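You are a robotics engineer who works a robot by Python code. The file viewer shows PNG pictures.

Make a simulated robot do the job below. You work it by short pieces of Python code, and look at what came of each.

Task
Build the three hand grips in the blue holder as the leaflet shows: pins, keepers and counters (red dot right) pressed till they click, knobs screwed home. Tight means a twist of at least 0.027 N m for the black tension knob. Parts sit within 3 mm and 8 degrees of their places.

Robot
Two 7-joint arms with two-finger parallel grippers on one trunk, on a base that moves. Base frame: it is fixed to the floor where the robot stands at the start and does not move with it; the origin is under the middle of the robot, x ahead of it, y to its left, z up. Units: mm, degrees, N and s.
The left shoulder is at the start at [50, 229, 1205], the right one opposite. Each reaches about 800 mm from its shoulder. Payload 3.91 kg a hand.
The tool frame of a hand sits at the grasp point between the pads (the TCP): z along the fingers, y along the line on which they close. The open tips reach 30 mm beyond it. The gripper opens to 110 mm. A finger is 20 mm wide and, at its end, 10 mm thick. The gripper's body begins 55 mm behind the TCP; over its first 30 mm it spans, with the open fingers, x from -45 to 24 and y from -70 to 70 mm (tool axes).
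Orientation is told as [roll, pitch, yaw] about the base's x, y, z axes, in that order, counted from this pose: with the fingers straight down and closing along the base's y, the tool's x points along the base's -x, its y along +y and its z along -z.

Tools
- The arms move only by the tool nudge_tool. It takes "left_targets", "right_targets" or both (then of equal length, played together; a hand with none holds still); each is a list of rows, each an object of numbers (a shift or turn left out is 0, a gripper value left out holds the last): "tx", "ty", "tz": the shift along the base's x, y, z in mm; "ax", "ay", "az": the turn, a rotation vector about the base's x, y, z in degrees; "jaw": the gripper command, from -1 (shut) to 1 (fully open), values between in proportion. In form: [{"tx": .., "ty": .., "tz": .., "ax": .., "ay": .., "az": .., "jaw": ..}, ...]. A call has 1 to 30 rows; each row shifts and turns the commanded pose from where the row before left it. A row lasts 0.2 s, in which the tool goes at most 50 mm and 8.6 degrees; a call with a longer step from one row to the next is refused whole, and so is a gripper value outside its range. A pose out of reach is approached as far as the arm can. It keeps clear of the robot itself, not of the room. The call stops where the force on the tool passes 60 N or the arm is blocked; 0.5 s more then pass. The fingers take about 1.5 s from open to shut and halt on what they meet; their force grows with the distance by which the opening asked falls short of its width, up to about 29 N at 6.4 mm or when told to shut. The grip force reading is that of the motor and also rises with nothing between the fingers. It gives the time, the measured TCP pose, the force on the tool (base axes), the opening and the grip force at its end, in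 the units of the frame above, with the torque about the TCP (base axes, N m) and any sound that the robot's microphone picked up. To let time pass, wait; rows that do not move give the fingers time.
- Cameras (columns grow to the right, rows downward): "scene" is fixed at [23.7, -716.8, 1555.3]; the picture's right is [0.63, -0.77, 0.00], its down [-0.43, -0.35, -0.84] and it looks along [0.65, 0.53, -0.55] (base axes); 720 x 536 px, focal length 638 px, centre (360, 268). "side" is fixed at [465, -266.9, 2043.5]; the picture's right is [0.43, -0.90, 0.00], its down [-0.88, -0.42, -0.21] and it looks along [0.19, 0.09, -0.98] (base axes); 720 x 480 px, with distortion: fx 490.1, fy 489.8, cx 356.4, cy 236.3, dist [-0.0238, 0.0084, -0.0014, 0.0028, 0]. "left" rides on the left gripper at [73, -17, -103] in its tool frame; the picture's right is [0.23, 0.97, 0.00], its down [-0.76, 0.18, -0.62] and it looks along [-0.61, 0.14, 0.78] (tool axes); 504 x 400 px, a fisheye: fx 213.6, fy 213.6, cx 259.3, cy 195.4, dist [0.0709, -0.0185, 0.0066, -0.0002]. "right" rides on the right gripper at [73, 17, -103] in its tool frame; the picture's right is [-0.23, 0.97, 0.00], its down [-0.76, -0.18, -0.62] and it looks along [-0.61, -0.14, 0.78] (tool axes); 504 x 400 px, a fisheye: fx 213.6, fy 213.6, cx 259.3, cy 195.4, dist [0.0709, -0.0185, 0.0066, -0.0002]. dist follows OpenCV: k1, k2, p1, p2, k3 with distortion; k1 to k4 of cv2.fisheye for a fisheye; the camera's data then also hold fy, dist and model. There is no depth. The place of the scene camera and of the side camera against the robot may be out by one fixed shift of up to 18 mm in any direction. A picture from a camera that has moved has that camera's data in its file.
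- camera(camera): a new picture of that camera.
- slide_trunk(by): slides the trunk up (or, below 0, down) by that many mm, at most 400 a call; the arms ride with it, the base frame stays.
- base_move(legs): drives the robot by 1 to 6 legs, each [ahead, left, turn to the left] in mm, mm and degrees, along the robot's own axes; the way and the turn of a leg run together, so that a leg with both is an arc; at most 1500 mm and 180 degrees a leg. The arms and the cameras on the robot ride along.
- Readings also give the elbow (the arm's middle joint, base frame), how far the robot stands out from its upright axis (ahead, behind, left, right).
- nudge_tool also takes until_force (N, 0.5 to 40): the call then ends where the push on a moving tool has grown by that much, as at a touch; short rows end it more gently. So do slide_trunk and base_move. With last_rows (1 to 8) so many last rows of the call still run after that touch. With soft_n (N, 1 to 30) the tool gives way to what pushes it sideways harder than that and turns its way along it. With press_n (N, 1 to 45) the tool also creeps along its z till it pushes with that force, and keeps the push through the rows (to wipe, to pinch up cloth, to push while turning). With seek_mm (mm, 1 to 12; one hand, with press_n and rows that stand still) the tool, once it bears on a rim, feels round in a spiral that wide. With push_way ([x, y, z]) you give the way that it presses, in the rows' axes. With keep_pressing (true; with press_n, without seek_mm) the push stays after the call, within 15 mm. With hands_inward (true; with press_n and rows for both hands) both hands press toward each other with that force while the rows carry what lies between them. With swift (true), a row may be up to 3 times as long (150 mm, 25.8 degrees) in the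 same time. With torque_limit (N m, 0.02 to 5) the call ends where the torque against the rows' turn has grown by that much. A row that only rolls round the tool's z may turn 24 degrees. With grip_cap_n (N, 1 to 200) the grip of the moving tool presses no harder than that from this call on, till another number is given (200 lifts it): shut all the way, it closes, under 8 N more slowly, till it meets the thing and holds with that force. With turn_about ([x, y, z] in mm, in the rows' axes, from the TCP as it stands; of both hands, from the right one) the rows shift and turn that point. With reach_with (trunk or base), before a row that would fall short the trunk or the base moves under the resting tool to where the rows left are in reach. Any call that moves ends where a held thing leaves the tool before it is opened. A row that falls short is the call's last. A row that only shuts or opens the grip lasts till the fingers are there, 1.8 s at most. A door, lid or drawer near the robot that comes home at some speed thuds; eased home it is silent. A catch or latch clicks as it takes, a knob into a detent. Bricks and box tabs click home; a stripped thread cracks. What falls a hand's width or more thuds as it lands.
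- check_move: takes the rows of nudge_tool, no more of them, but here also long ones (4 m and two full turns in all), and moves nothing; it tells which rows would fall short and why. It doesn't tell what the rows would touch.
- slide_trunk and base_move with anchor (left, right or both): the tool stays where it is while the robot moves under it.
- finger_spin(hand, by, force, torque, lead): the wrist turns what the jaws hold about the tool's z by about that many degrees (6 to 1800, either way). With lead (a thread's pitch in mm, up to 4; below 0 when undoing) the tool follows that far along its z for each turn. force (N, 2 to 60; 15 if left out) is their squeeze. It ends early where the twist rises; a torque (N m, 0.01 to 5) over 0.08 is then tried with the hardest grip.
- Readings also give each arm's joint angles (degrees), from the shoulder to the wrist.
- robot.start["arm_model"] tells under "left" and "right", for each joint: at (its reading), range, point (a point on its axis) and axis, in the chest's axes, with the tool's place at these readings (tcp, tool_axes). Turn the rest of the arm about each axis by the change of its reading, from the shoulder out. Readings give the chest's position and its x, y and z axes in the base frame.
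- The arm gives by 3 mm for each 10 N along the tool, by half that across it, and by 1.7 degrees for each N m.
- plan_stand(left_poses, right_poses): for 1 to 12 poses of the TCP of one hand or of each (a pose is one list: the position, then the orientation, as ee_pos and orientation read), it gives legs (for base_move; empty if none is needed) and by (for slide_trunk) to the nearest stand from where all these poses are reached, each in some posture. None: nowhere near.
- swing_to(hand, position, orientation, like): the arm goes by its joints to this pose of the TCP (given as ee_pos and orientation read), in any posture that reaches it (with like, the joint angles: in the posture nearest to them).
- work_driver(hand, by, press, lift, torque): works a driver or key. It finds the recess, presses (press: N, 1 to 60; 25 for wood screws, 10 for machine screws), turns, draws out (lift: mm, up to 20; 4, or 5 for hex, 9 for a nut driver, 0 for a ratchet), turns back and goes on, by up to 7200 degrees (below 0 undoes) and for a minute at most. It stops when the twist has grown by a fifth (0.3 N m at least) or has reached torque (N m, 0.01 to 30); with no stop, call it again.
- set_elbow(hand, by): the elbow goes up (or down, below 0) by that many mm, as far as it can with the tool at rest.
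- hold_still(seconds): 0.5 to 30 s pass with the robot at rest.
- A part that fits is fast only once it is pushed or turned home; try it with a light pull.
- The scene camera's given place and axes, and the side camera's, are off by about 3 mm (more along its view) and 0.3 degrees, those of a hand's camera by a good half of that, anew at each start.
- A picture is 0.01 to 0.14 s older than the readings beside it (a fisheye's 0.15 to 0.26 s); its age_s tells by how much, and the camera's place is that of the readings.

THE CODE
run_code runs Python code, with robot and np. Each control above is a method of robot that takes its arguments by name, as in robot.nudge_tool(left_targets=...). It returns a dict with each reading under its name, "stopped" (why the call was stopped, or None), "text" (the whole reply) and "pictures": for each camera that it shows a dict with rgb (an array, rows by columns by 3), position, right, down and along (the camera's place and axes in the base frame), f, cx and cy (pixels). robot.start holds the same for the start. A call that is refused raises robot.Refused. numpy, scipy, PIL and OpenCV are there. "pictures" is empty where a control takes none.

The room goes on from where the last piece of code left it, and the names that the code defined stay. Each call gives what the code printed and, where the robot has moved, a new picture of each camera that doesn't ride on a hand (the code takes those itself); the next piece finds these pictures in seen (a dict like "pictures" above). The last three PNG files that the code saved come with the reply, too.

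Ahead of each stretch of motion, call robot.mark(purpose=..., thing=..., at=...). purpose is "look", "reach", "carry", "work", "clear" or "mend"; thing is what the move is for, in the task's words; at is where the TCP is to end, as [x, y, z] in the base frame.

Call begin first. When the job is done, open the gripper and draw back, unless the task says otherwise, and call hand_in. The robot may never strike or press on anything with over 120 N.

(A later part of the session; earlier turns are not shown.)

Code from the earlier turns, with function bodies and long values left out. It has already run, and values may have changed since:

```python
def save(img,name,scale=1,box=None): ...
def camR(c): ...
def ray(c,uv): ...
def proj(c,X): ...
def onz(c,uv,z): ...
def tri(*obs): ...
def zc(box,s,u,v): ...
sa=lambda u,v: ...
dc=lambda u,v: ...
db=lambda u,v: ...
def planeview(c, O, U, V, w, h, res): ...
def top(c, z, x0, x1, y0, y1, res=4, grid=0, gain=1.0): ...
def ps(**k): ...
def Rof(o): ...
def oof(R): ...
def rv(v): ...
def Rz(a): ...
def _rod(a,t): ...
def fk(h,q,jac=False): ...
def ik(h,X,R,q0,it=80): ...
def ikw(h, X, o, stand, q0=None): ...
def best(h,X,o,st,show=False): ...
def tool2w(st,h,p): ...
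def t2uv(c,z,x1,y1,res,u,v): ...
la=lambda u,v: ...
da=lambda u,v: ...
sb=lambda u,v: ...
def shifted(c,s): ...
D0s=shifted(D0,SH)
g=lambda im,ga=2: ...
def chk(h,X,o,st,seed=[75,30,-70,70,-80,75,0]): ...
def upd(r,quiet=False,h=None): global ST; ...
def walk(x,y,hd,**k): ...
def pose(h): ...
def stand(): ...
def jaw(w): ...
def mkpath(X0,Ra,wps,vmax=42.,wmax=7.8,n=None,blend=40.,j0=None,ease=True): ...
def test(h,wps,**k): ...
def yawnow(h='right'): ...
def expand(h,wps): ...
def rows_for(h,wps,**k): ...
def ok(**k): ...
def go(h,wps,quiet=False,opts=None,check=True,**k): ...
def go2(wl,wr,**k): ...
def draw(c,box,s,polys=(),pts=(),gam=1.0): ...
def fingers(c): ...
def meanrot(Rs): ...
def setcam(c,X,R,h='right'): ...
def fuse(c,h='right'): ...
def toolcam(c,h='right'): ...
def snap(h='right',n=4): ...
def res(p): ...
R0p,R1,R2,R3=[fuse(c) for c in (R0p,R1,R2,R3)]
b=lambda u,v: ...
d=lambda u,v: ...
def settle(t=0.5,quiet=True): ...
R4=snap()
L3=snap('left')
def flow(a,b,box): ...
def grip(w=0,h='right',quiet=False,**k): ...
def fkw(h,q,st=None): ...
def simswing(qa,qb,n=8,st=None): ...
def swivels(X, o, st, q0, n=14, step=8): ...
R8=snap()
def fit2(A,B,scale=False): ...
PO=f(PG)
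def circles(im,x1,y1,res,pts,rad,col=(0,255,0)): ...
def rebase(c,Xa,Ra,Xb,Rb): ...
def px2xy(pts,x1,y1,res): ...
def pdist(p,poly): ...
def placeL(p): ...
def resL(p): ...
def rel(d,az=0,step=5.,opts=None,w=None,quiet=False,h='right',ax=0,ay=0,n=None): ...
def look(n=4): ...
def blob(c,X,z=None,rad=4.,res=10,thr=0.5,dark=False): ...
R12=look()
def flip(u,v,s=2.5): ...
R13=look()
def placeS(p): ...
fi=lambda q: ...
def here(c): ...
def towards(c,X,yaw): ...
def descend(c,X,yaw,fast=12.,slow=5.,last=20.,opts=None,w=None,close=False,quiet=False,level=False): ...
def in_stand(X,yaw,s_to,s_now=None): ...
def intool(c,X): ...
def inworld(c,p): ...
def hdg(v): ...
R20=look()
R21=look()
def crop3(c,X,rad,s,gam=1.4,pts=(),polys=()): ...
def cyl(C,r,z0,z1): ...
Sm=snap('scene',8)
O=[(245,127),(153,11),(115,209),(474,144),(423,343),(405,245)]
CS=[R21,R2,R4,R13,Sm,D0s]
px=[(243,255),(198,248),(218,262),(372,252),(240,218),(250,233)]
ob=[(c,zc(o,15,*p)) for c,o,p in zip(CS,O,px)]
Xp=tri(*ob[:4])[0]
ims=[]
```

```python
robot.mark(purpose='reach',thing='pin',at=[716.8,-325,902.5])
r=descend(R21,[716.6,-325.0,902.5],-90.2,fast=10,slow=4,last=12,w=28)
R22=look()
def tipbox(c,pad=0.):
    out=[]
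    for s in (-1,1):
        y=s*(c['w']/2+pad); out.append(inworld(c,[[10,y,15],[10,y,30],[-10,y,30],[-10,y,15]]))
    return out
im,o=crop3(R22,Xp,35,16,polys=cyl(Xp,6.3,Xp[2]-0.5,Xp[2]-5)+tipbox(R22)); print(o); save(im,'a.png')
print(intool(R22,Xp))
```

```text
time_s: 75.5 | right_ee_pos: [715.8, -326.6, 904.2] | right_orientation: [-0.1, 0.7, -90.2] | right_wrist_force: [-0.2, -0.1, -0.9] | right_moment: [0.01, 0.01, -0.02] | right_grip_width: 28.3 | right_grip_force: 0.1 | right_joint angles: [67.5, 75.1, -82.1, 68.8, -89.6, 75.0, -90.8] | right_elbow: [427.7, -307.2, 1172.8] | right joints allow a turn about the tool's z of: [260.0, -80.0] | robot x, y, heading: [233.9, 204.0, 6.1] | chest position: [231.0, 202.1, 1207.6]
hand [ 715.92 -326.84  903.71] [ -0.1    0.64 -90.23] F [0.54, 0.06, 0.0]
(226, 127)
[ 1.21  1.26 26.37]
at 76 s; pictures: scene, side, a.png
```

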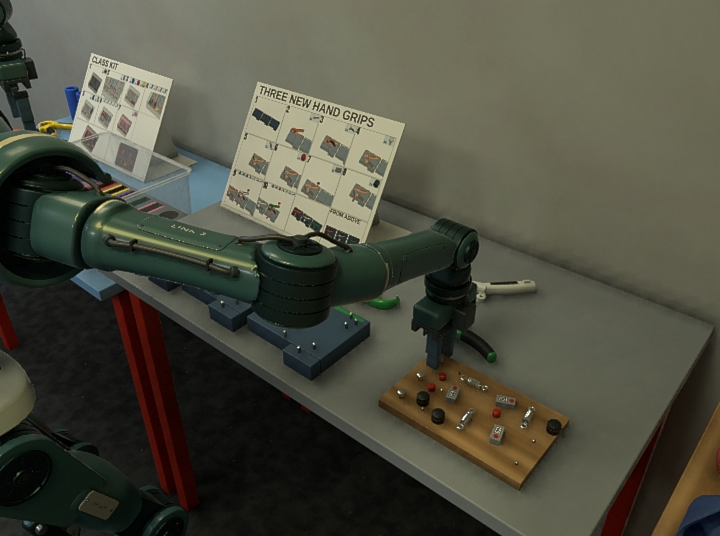

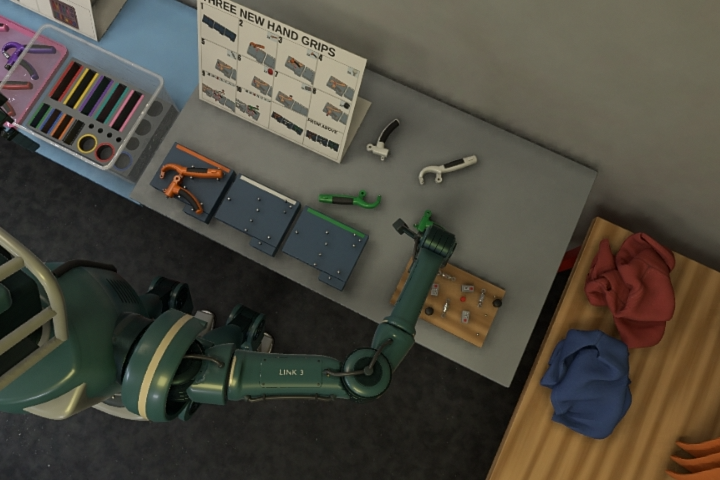

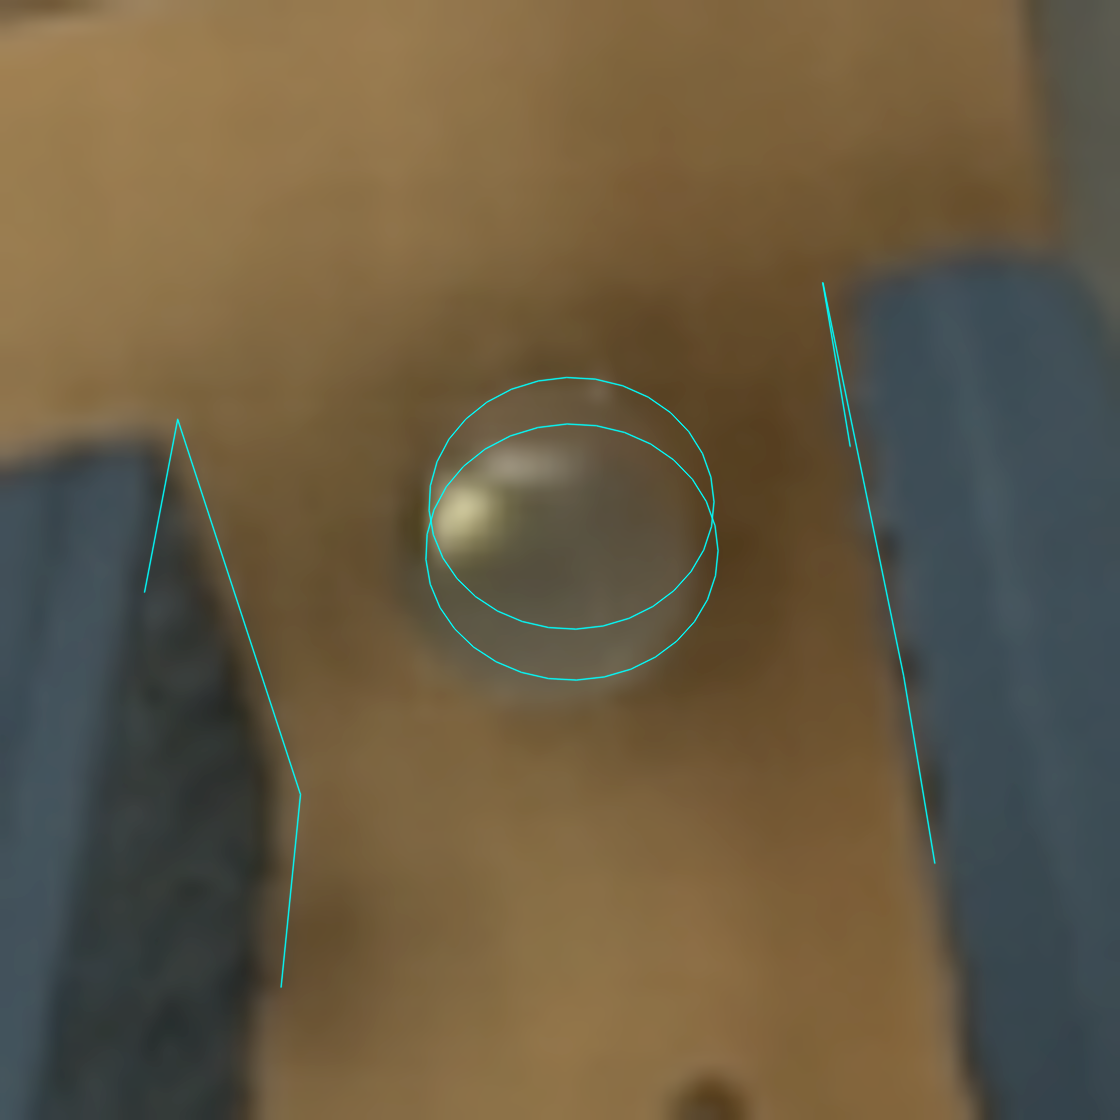

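```python
r=upd(robot.nudge_tool(right_targets=[{'tz':-1.5},{'tz':0.},{'jaw':-1}]),h='right')
R23=look()
robot.mark(purpose='carry',thing='pin',at=[638,306,960])
r=upd(robot.nudge_tool(right_targets=[{'tz':4},{'tz':6},{'tz':8},{'tz':12},{'tz':15}]),h='right')
R24=look(8); Sm=snap('scene',8)
a,_=crop3(R23,inworld(R23,[0,0,35]),25,13,gam=1.6); b,o=crop3(R24,inworld(R24,[0,0,35]),25,13,gam=1.6); print(o)
save(np.hstack([a,b]),'a.png')
im,o=crop3(Sm,inworld(R24,[0,0,35]),30,14,gam=1.6); print(o); save(im,'b.png')
```

```text
time_s: 77.1 | right_ee_pos: [715.3, -325.9, 901.6] | right_orientation: [0.0, 0.7, -90.2] | right_wrist_force: [-0.1, 0.7, 0.0] | right_mean force: [-0.08, 0.07, -0.03] | right_moment: [0.01, -0.02, 0.0] | right_grip_width: 11.6 | right_grip_force: 28.5 | right_joint angles: [67.4, 75.0, -82.2, 68.8, -89.6, 74.9, -90.8] | right_elbow: [427.7, -307.2, 1172.8] | right joints allow a turn about the tool's z of: [260.0, -80.0] | robot x, y, heading: [233.9, 204.0, 6.1] | chest position: [231.1, 202.1, 1207.6]
hand [ 715.53 -326.23  902.09] [ -0.06   0.66 -90.18] F [0.07, -0.02, 0.19]
time_s: 79.1 | right_ee_pos: [716.9, -327.0, 946.4] | right_orientation: [-0.1, 0.7, -90.2] | right_wrist_force: [-0.2, 0.0, -0.2] | right_moment: [0.02, 0.03, -0.01] | right_grip_width: 11.6 | right_grip_force: 29.4 | right_joint angles: [71.4, 77.0, -79.6, 71.4, -90.8, 81.4, -90.0] | right_elbow: [420.2, -307.9, 1183.5] | right joints allow a turn about the tool's z of: [260.0, -80.0] | robot x, y, heading: [233.9, 204.0, 6.1] | chest position: [231.2, 202.0, 1207.6]
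hand [ 716.99 -327.16  946.5 ] [ -0.01   0.72 -90.24] F [-0.05, -0.29, -0.08]
(235, 132)
(411, 310)
at 80 s; pictures: scene, side, a.png, b.png
```

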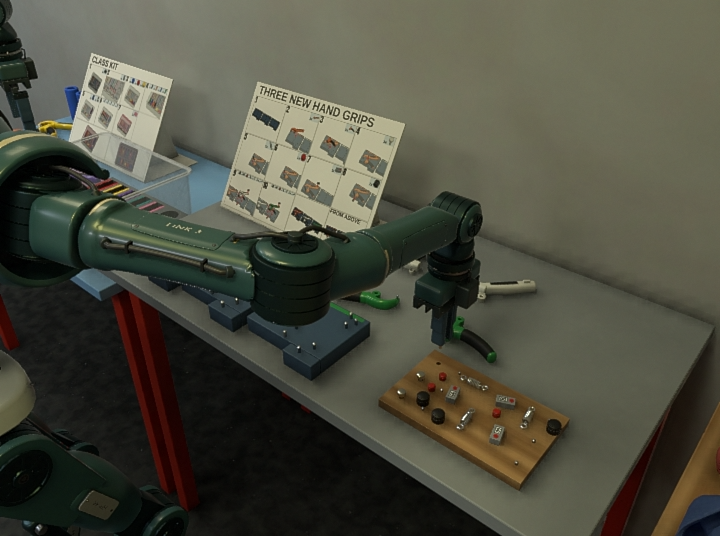

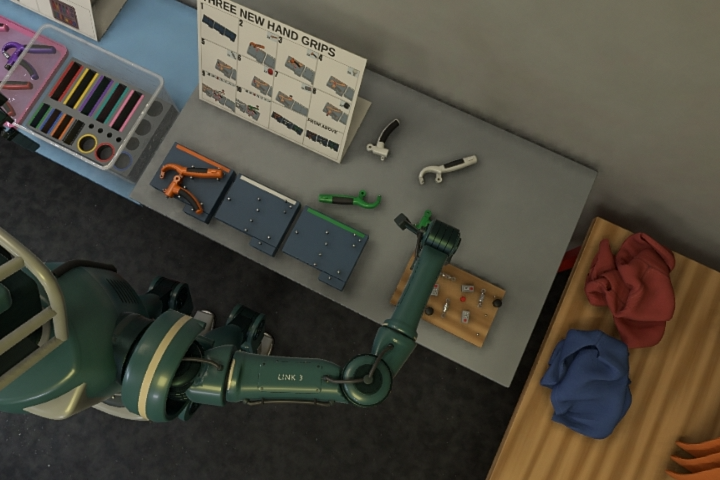

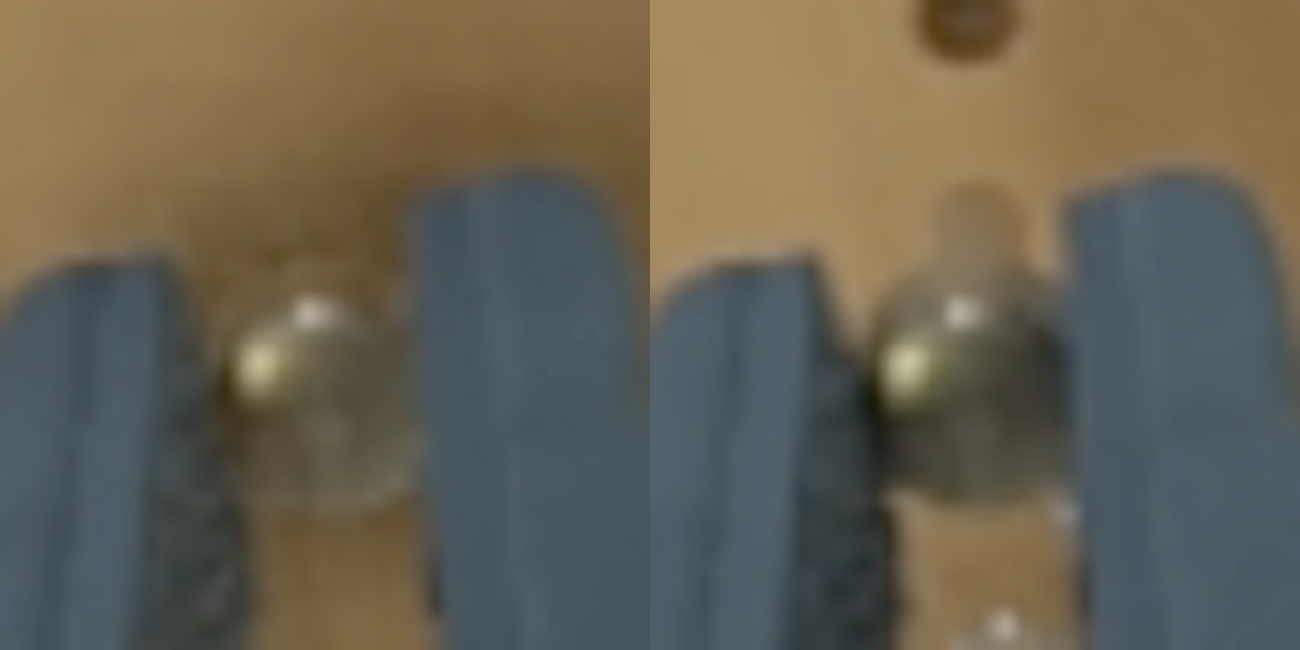

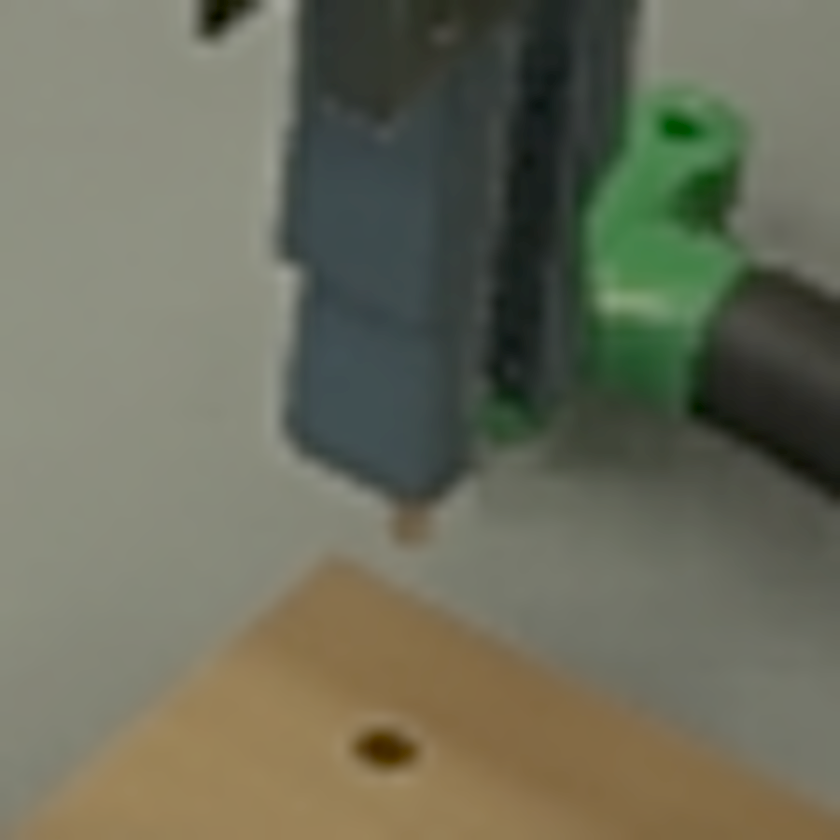

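```python
def tcyl(c,x,y,r,zs):
    t=np.linspace(0,2*np.pi,33); return [inworld(c,np.c_[x+r*np.cos(t),y+r*np.sin(t),np.full(33,z)]) for z in zs]
b,o=crop3(R24,inworld(R24,[0,0,35]),18,22,gam=1.4,polys=tcyl(R24,0,0,6.3,[26,30])+tcyl(R24,0,0,2.9,[48]))
a,o=crop3(Sm,inworld(R24,[0,0,35]),18,22,gam=1.4,polys=tcyl(R24,0,0,2.9,[48])+tipbox(R24)+[inworld(R24,[[10,-15.8,30],[-10,-15.8,30],[-10,-5.8,30]])])
save(np.hstack([b,a]),'a.png')
r=go('right',[([705,-260,985],[0,0,-90.5]),([645,270,985],[0,0,-92]),([637.8,305.7,945],[0,0,-92])])
R25=look()
save(circles(top(R25,904,590,690,250,370,10,10,1.3),690,370,10,[[637.8,305.7]],3.3),'b.png')
```

```text
time_s: 83.3 | right_ee_pos: [640.2, 302.8, 950.5] | right_orientation: [0.6, 0.0, -91.9] | right_wrist_force: [0.2, -0.2, 9.6] | right_moment: [-0.03, -0.06, 0.01] | right_grip_width: 11.6 | right_grip_force: 28.7 | right_joint angles: [77.7, 4.7, -87.4, 87.4, -102.8, 91.0, -0.1] | right_elbow: [607.3, 1.2, 1137.0] | right joints allow a turn about the tool's z of: [180.0, -170.0] | robot x, y, heading: [233.9, 203.9, 6.1] | chest position: [233.0, 201.3, 1204.4]
hand [639.71 303.4  950.29] [  0.43   0.08 -91.86] F [0.93, -0.72, 9.09]
at 84 s; pictures: scene, side, a.png, b.png
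```

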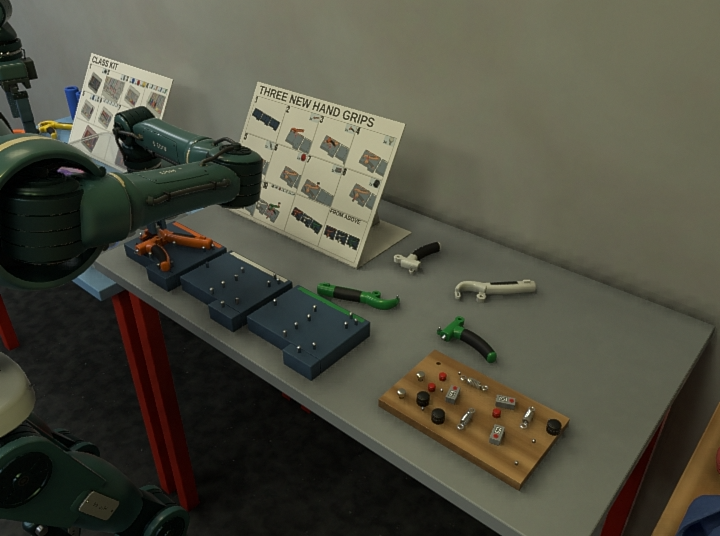

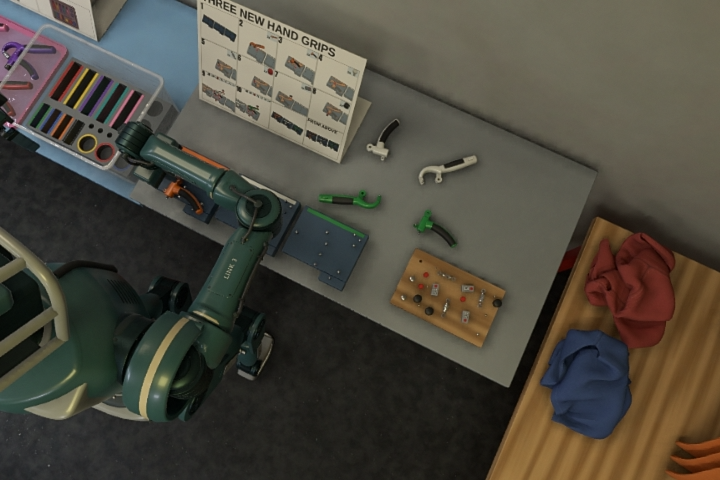

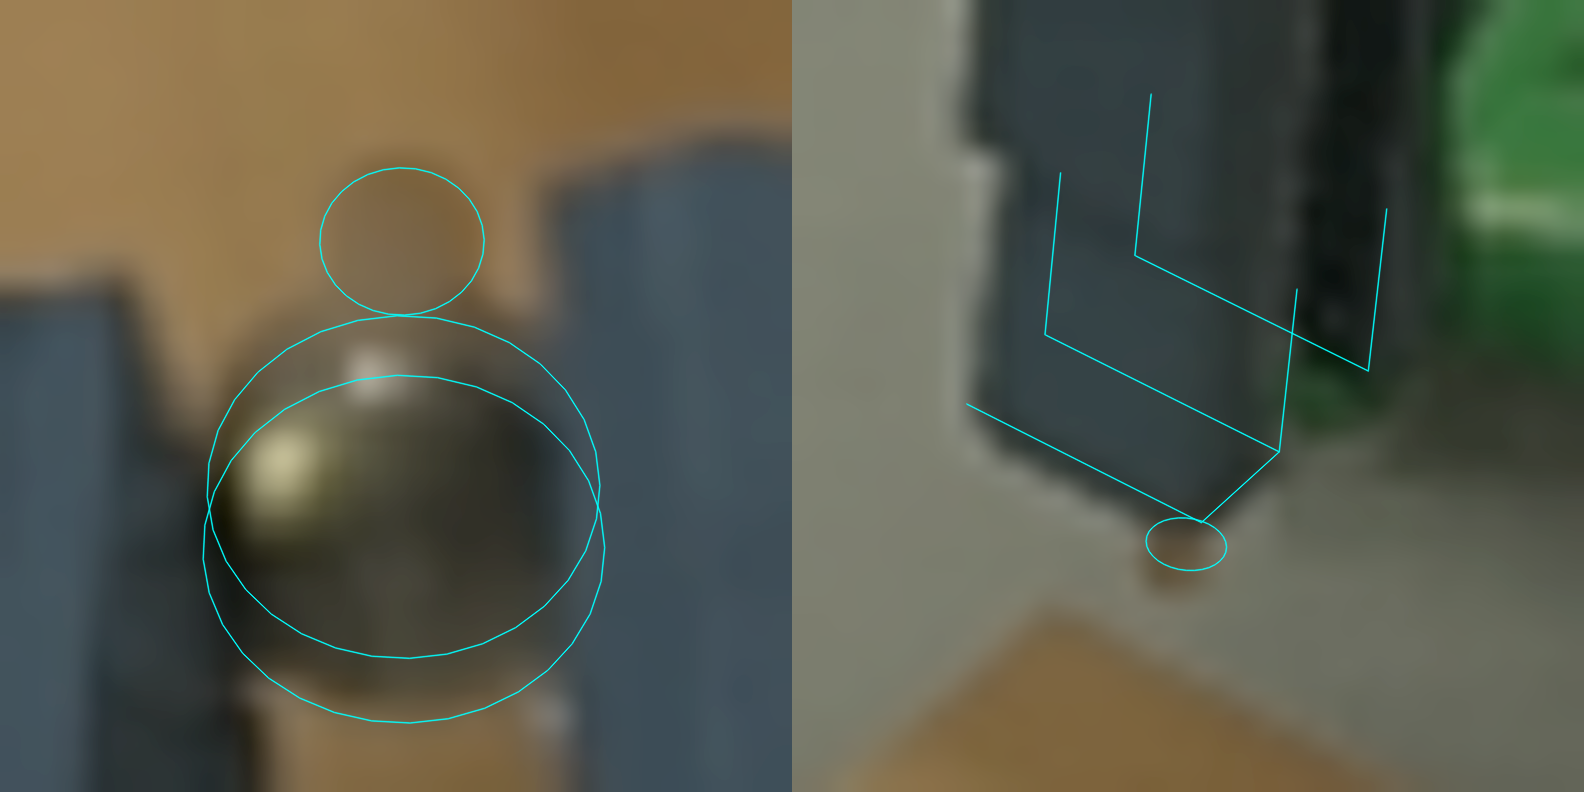

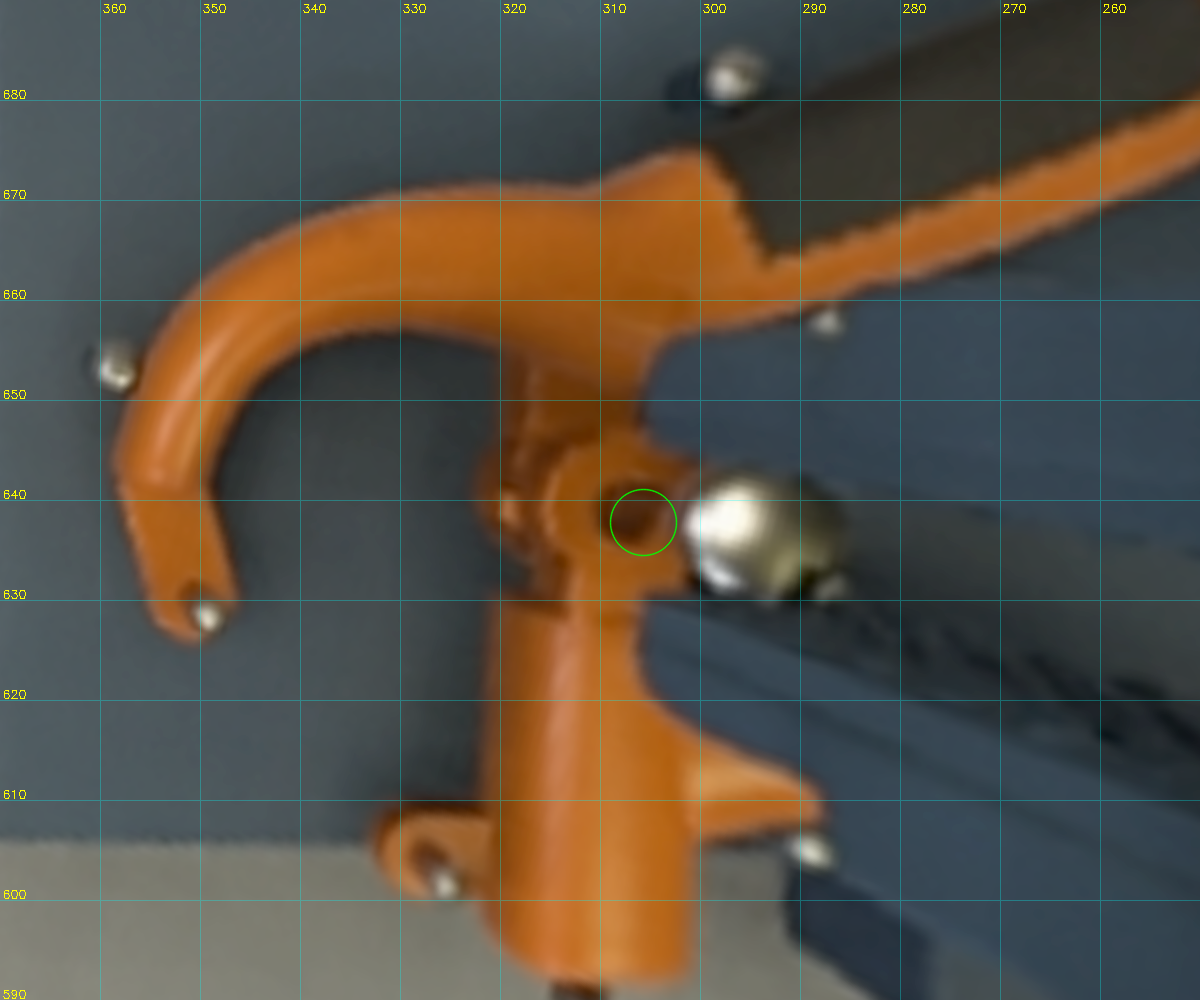

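```python
robot.mark(purpose='mend',thing='pin',at=[639,304,965])
r=rel([0,0,20],step=6)
R26=look(8); Sm=snap('scene',8); L5=snap('left',8)
b,o=crop3(R26,inworld(R26,[0,0,35]),25,16,gam=1.4,polys=tcyl(R26,0,0,6.3,[26,30])+tcyl(R26,0,0,2.9,[48])); print(o)
a,o=crop3(Sm,inworld(R26,[0,0,35]),25,16,gam=1.6); print(o)
save(np.hstack([b,a]),'a.png')
a,o=crop3(L5,inworld(R26,[0,0,35]),25,16,gam=1.6); print(o); save(a[::-1,::-1],'c.png')
save(circles(top(R26,904,590,690,250,370,10,10,1.3),690,370,10,[[637.8,305.7]],3.3),'b.png')
```

```text
time_s: 85.0 | right_ee_pos: [637.7, 304.8, 964.7] | right_orientation: [0.2, -0.1, -91.7] | right_wrist_force: [-0.4, -0.2, -0.8] | right_moment: [0.01, -0.03, -0.02] | right_grip_width: 11.6 | right_grip_force: 29.0 | right_joint angles: [79.1, 4.5, -86.2, 87.9, -101.0, 92.6, 0.4] | right_elbow: [613.1, 4.5, 1146.6] | right joints allow a turn about the tool's z of: [180.0, -170.0] | robot x, y, heading: [233.9, 204.0, 6.1] | chest position: [232.4, 201.8, 1203.8]
hand [637.99 304.1  965.33] [  0.13  -0.08 -91.76] F [-0.04, -0.51, -0.3]
(235, 132)
(131, 199)
(92, 139)
at 86 s; pictures: scene, side, a.png, c.png, b.png
```

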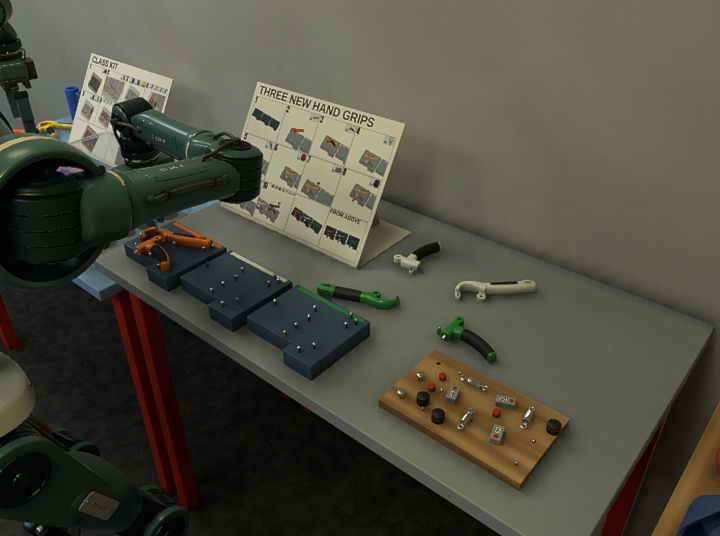

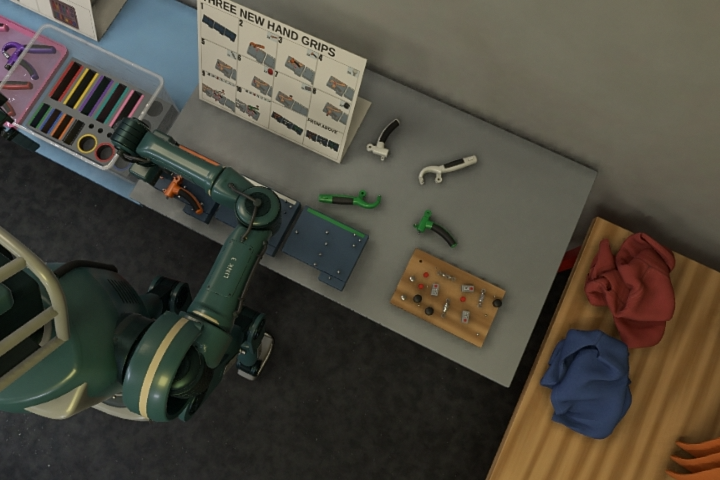

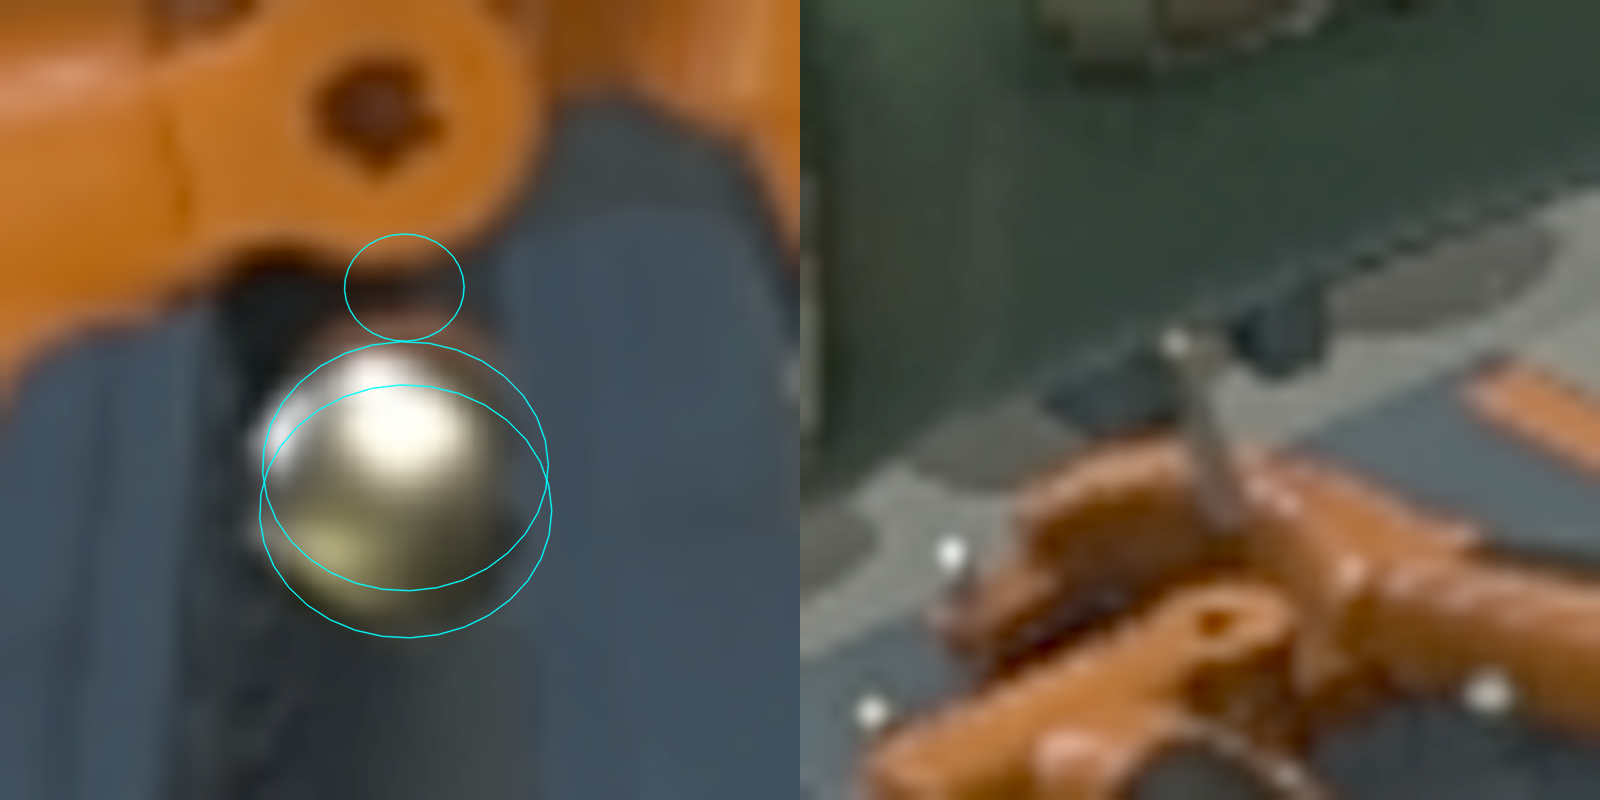

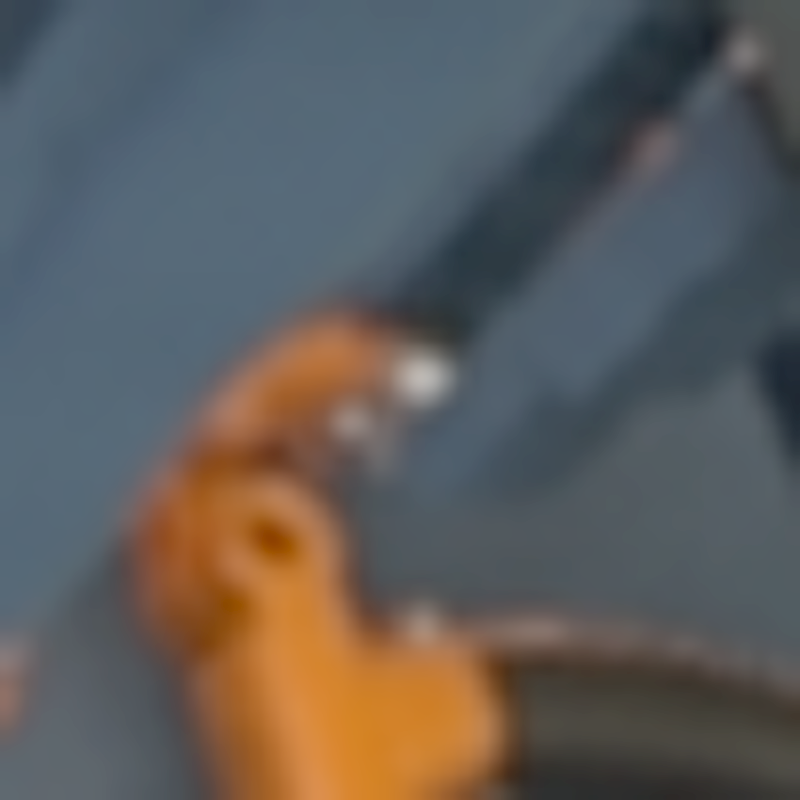

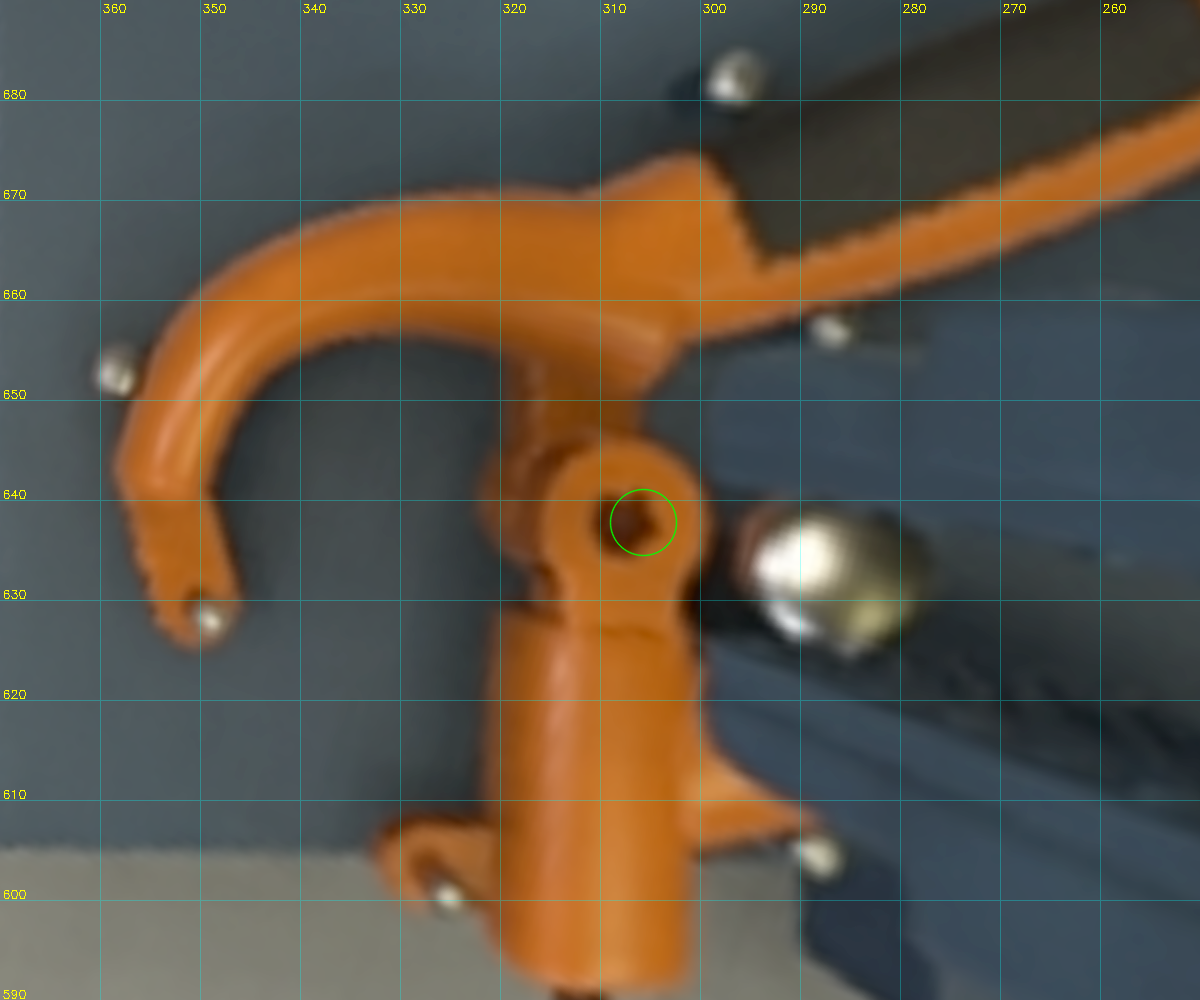

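```python
Sm=snap('scene',24); R26=snap(n=12)
hole=np.array([637.8,306.7,904])
print(tri((R26,t2uv(R26,904,690,370,10,625,523)),(R20,t2uv(R20,903,720,390,6,503,493)),(R12,proj(R12,[637.5,306,891]))))
print('hole',tri((R26,t2uv(R26,904,690,370,10,625,523)),(R20,t2uv(R20,903,720,390,6,503,493))))
def pinmodel(c,head,tilt,L=21.):
    # head: tool coords of the head's centre, tilt: tip toward -x (deg)
    d=np.array([-np.sin(np.radians(tilt)),0,np.cos(np.radians(tilt))]); u=np.array([d[2],0,-d[0]]); v=np.array([0,1.,0])
    t=np.linspace(0,2*np.pi,33)[:,None]; head=np.array(head,float)
    ring=lambda s,r:inworld(c,head+d*s+r*(np.cos(t)*u+np.sin(t)*v))
    return [ring(-1.5,6.1),ring(2,6.1),ring(L,2.9),inworld(c,[head,head+d*L])],head+d*L
dS=zc((131,199),16,1212-800,622)-proj(Sm,[637.8,306.0,904.5]); print('scene offset px',dS)
Sc=dict(Sm); Sc['cx']+=dS[0]; Sc['cy']+=dS[1]
ims=[]
for tl in (None,12,18,24):
    im=draw(Sc,(146,214,170,244),16,gam=1.7,polys=[] if tl is None else pinmodel(R26,[0.5,0,28.5],tl)[0]); ims.append(im)
save(np.hstack(ims),'a.png')
ims=[]
for tl in (None,12,18,24):
    im=draw(R26,(247,144,273,176),15,gam=1.7,polys=[] if tl is None else pinmodel(R26,[0.5,0,28.5],tl)[0]); ims.append(im)
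save(np.hstack(ims),'b.png')
```

```text
(array([637.85, 305.11, 896.01]), [1.3, 0.3, 1.5])
hole (array([637.51, 305.89, 900.29]), [0.2, 0.2])
scene offset px [-1.04  2.2 ]
at 86 s; pictures: a.png, b.png
```

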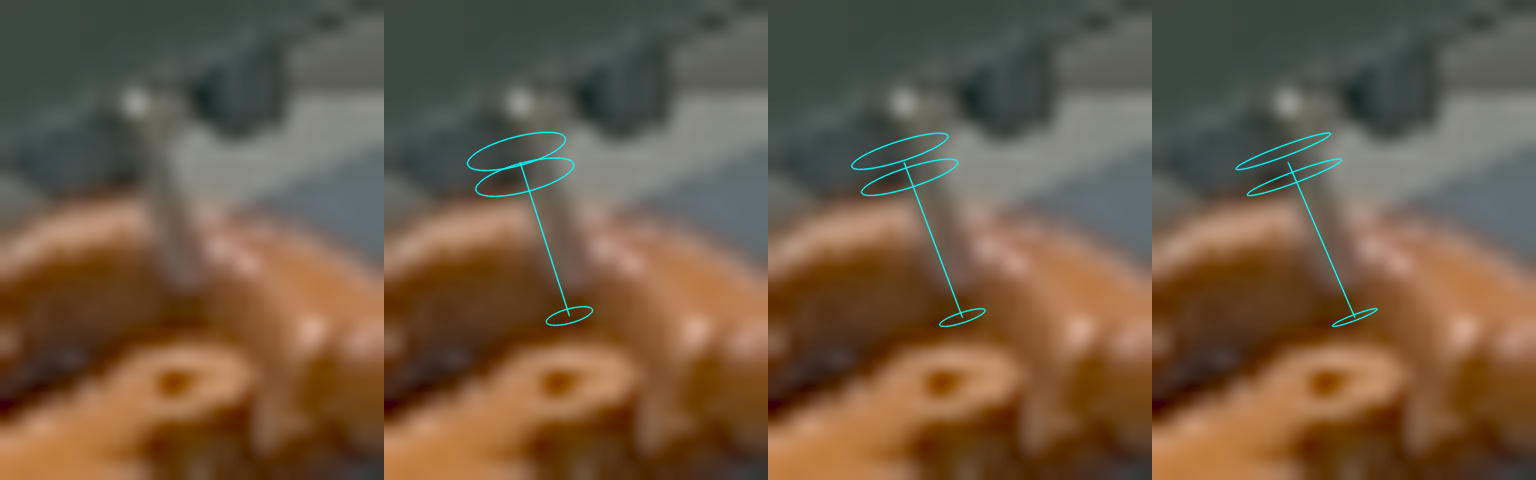

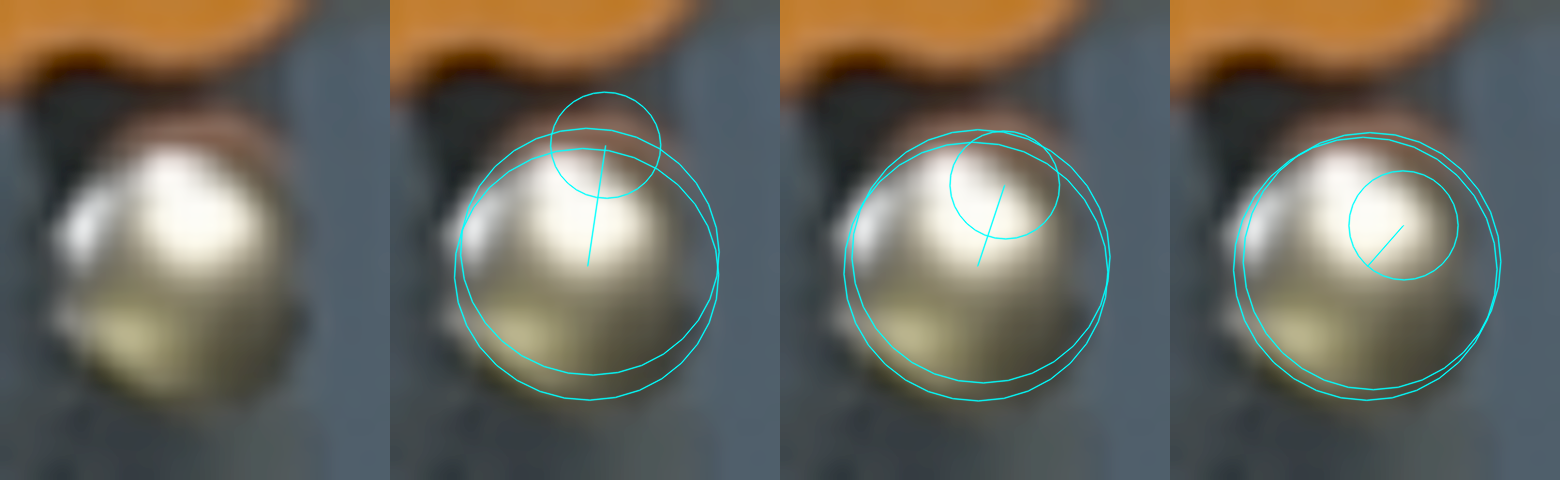

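```python
def tipboxes(c):
    out=[]
    for s in (-1,1):
        y0=s*(c['w']/2+0.5); y1=s*(c['w']/2+10)
        out.append(inworld(c,[[9.5,y0,30],[-9.5,y0,30],[-9.5,y1,30],[9.5,y1,30],[9.5,y0,30]]))
        out+= [inworld(c,[[x,y,30],[x,y,20]]) for x in(-9.5,9.5) for y in (y0,y1)]
    return out
bx=(134,208,180,254)
a=draw(Sm,bx,17,gam=1.8); b=draw(Sm,bx,17,gam=1.8,polys=tipboxes(R26)+cyl([637.8,306],8.5,904,893)+cyl([637.8,306],3.2,904,904),pts=[[627.3,347.5,900.5],[600.3,323,901],list(PO[0])+[891],list(PO[2])+[891]])
save(np.hstack([a,b]),'a.png')
```

```text
at 86 s; pictures: a.png
```

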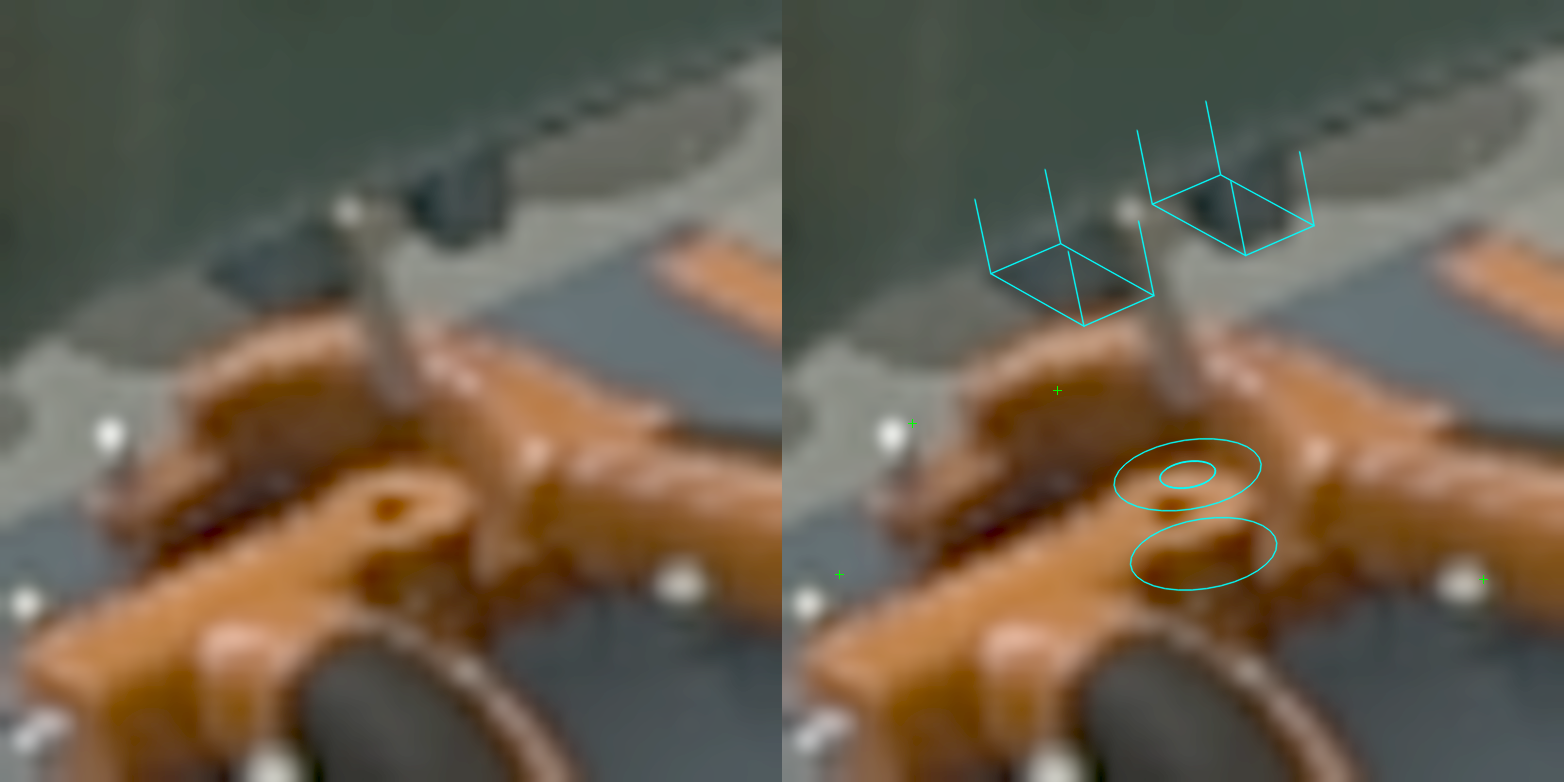

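```python
Sc=dict(Sm); Sc['cx']+=-0.8; Sc['cy']+=-0.3
ims=[]
for tl in (None,0,6,12):
    ims.append(draw(Sc,(146,214,170,244),16,gam=1.7,polys=[] if tl is None else pinmodel(R26,[0.5,0,28.5],tl)[0][1:]))
save(np.hstack(ims),'a.png')
def enh(im,lo=2,hi=70):
    a,b=np.percentile(im,[lo,hi]); return np.clip((im.astype(float)-a)/(b-a)*220,0,255).astype(np.uint8)
save(np.hstack([enh(draw(c,(248,138,274,176),18)) for c in (R24,R25,R26)]),'b.png')
```

```text
at 86 s; pictures: a.png, b.png
```

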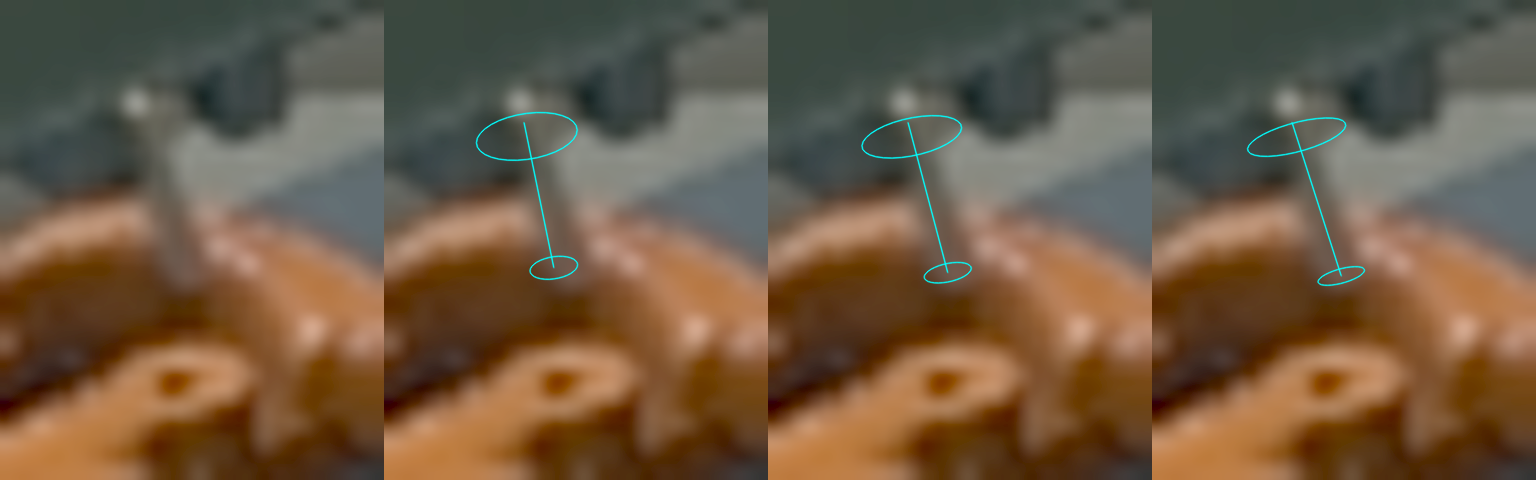

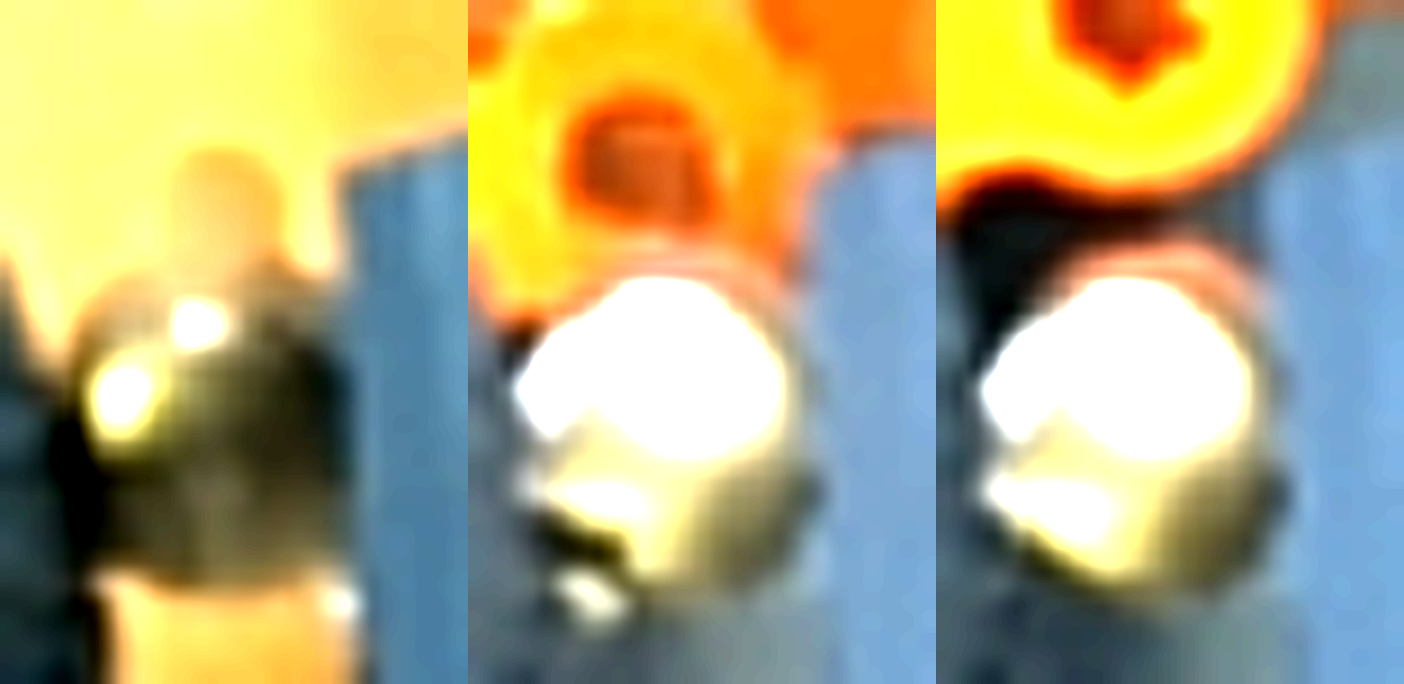

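```python
L5=snap('left')
save(L5['rgb'][::-1,::-1],'a.png',2.5)
print(tri((L3,flip(592,535,2)),(D0s,(112,168))))
print(tri((L3,flip(592,535,2)),(R1,flip(0,700)))) 
print('holder left edge',[onz(R26,t2uv(R26,904,690,370,10,0,845),881.5)],onz(R20,t2uv(R20,903,720,390,6,148,700),881.5),onz(R20,t2uv(R20,903,720,390,6,150,510),881.5),onz(R8,t2uv(R8,891,730,390,6,135,55),881.5))
chk('right',[617,385,926],[0,0,-91],stand())
```

```text
(array([586.93, 450.25, 919.82]), [0.6, 0.6])
(array([591.12, 446.54, 901.55]), [4.2, 4.2])
holder left edge [array([598.5 , 369.18, 881.5 ])] [597.59 371.15 881.5 ] [633.79 370.77 881.5 ] [724.03 369.25 881.5 ]
[617 385 926] [0, 0, -91] [ 83.65 -11.08 -99.35  71.54 -93.39  80.35   0.51] 0.0 11.9 [ 594.59   89.66 1167.48]
at 86 s; pictures: a.png
```

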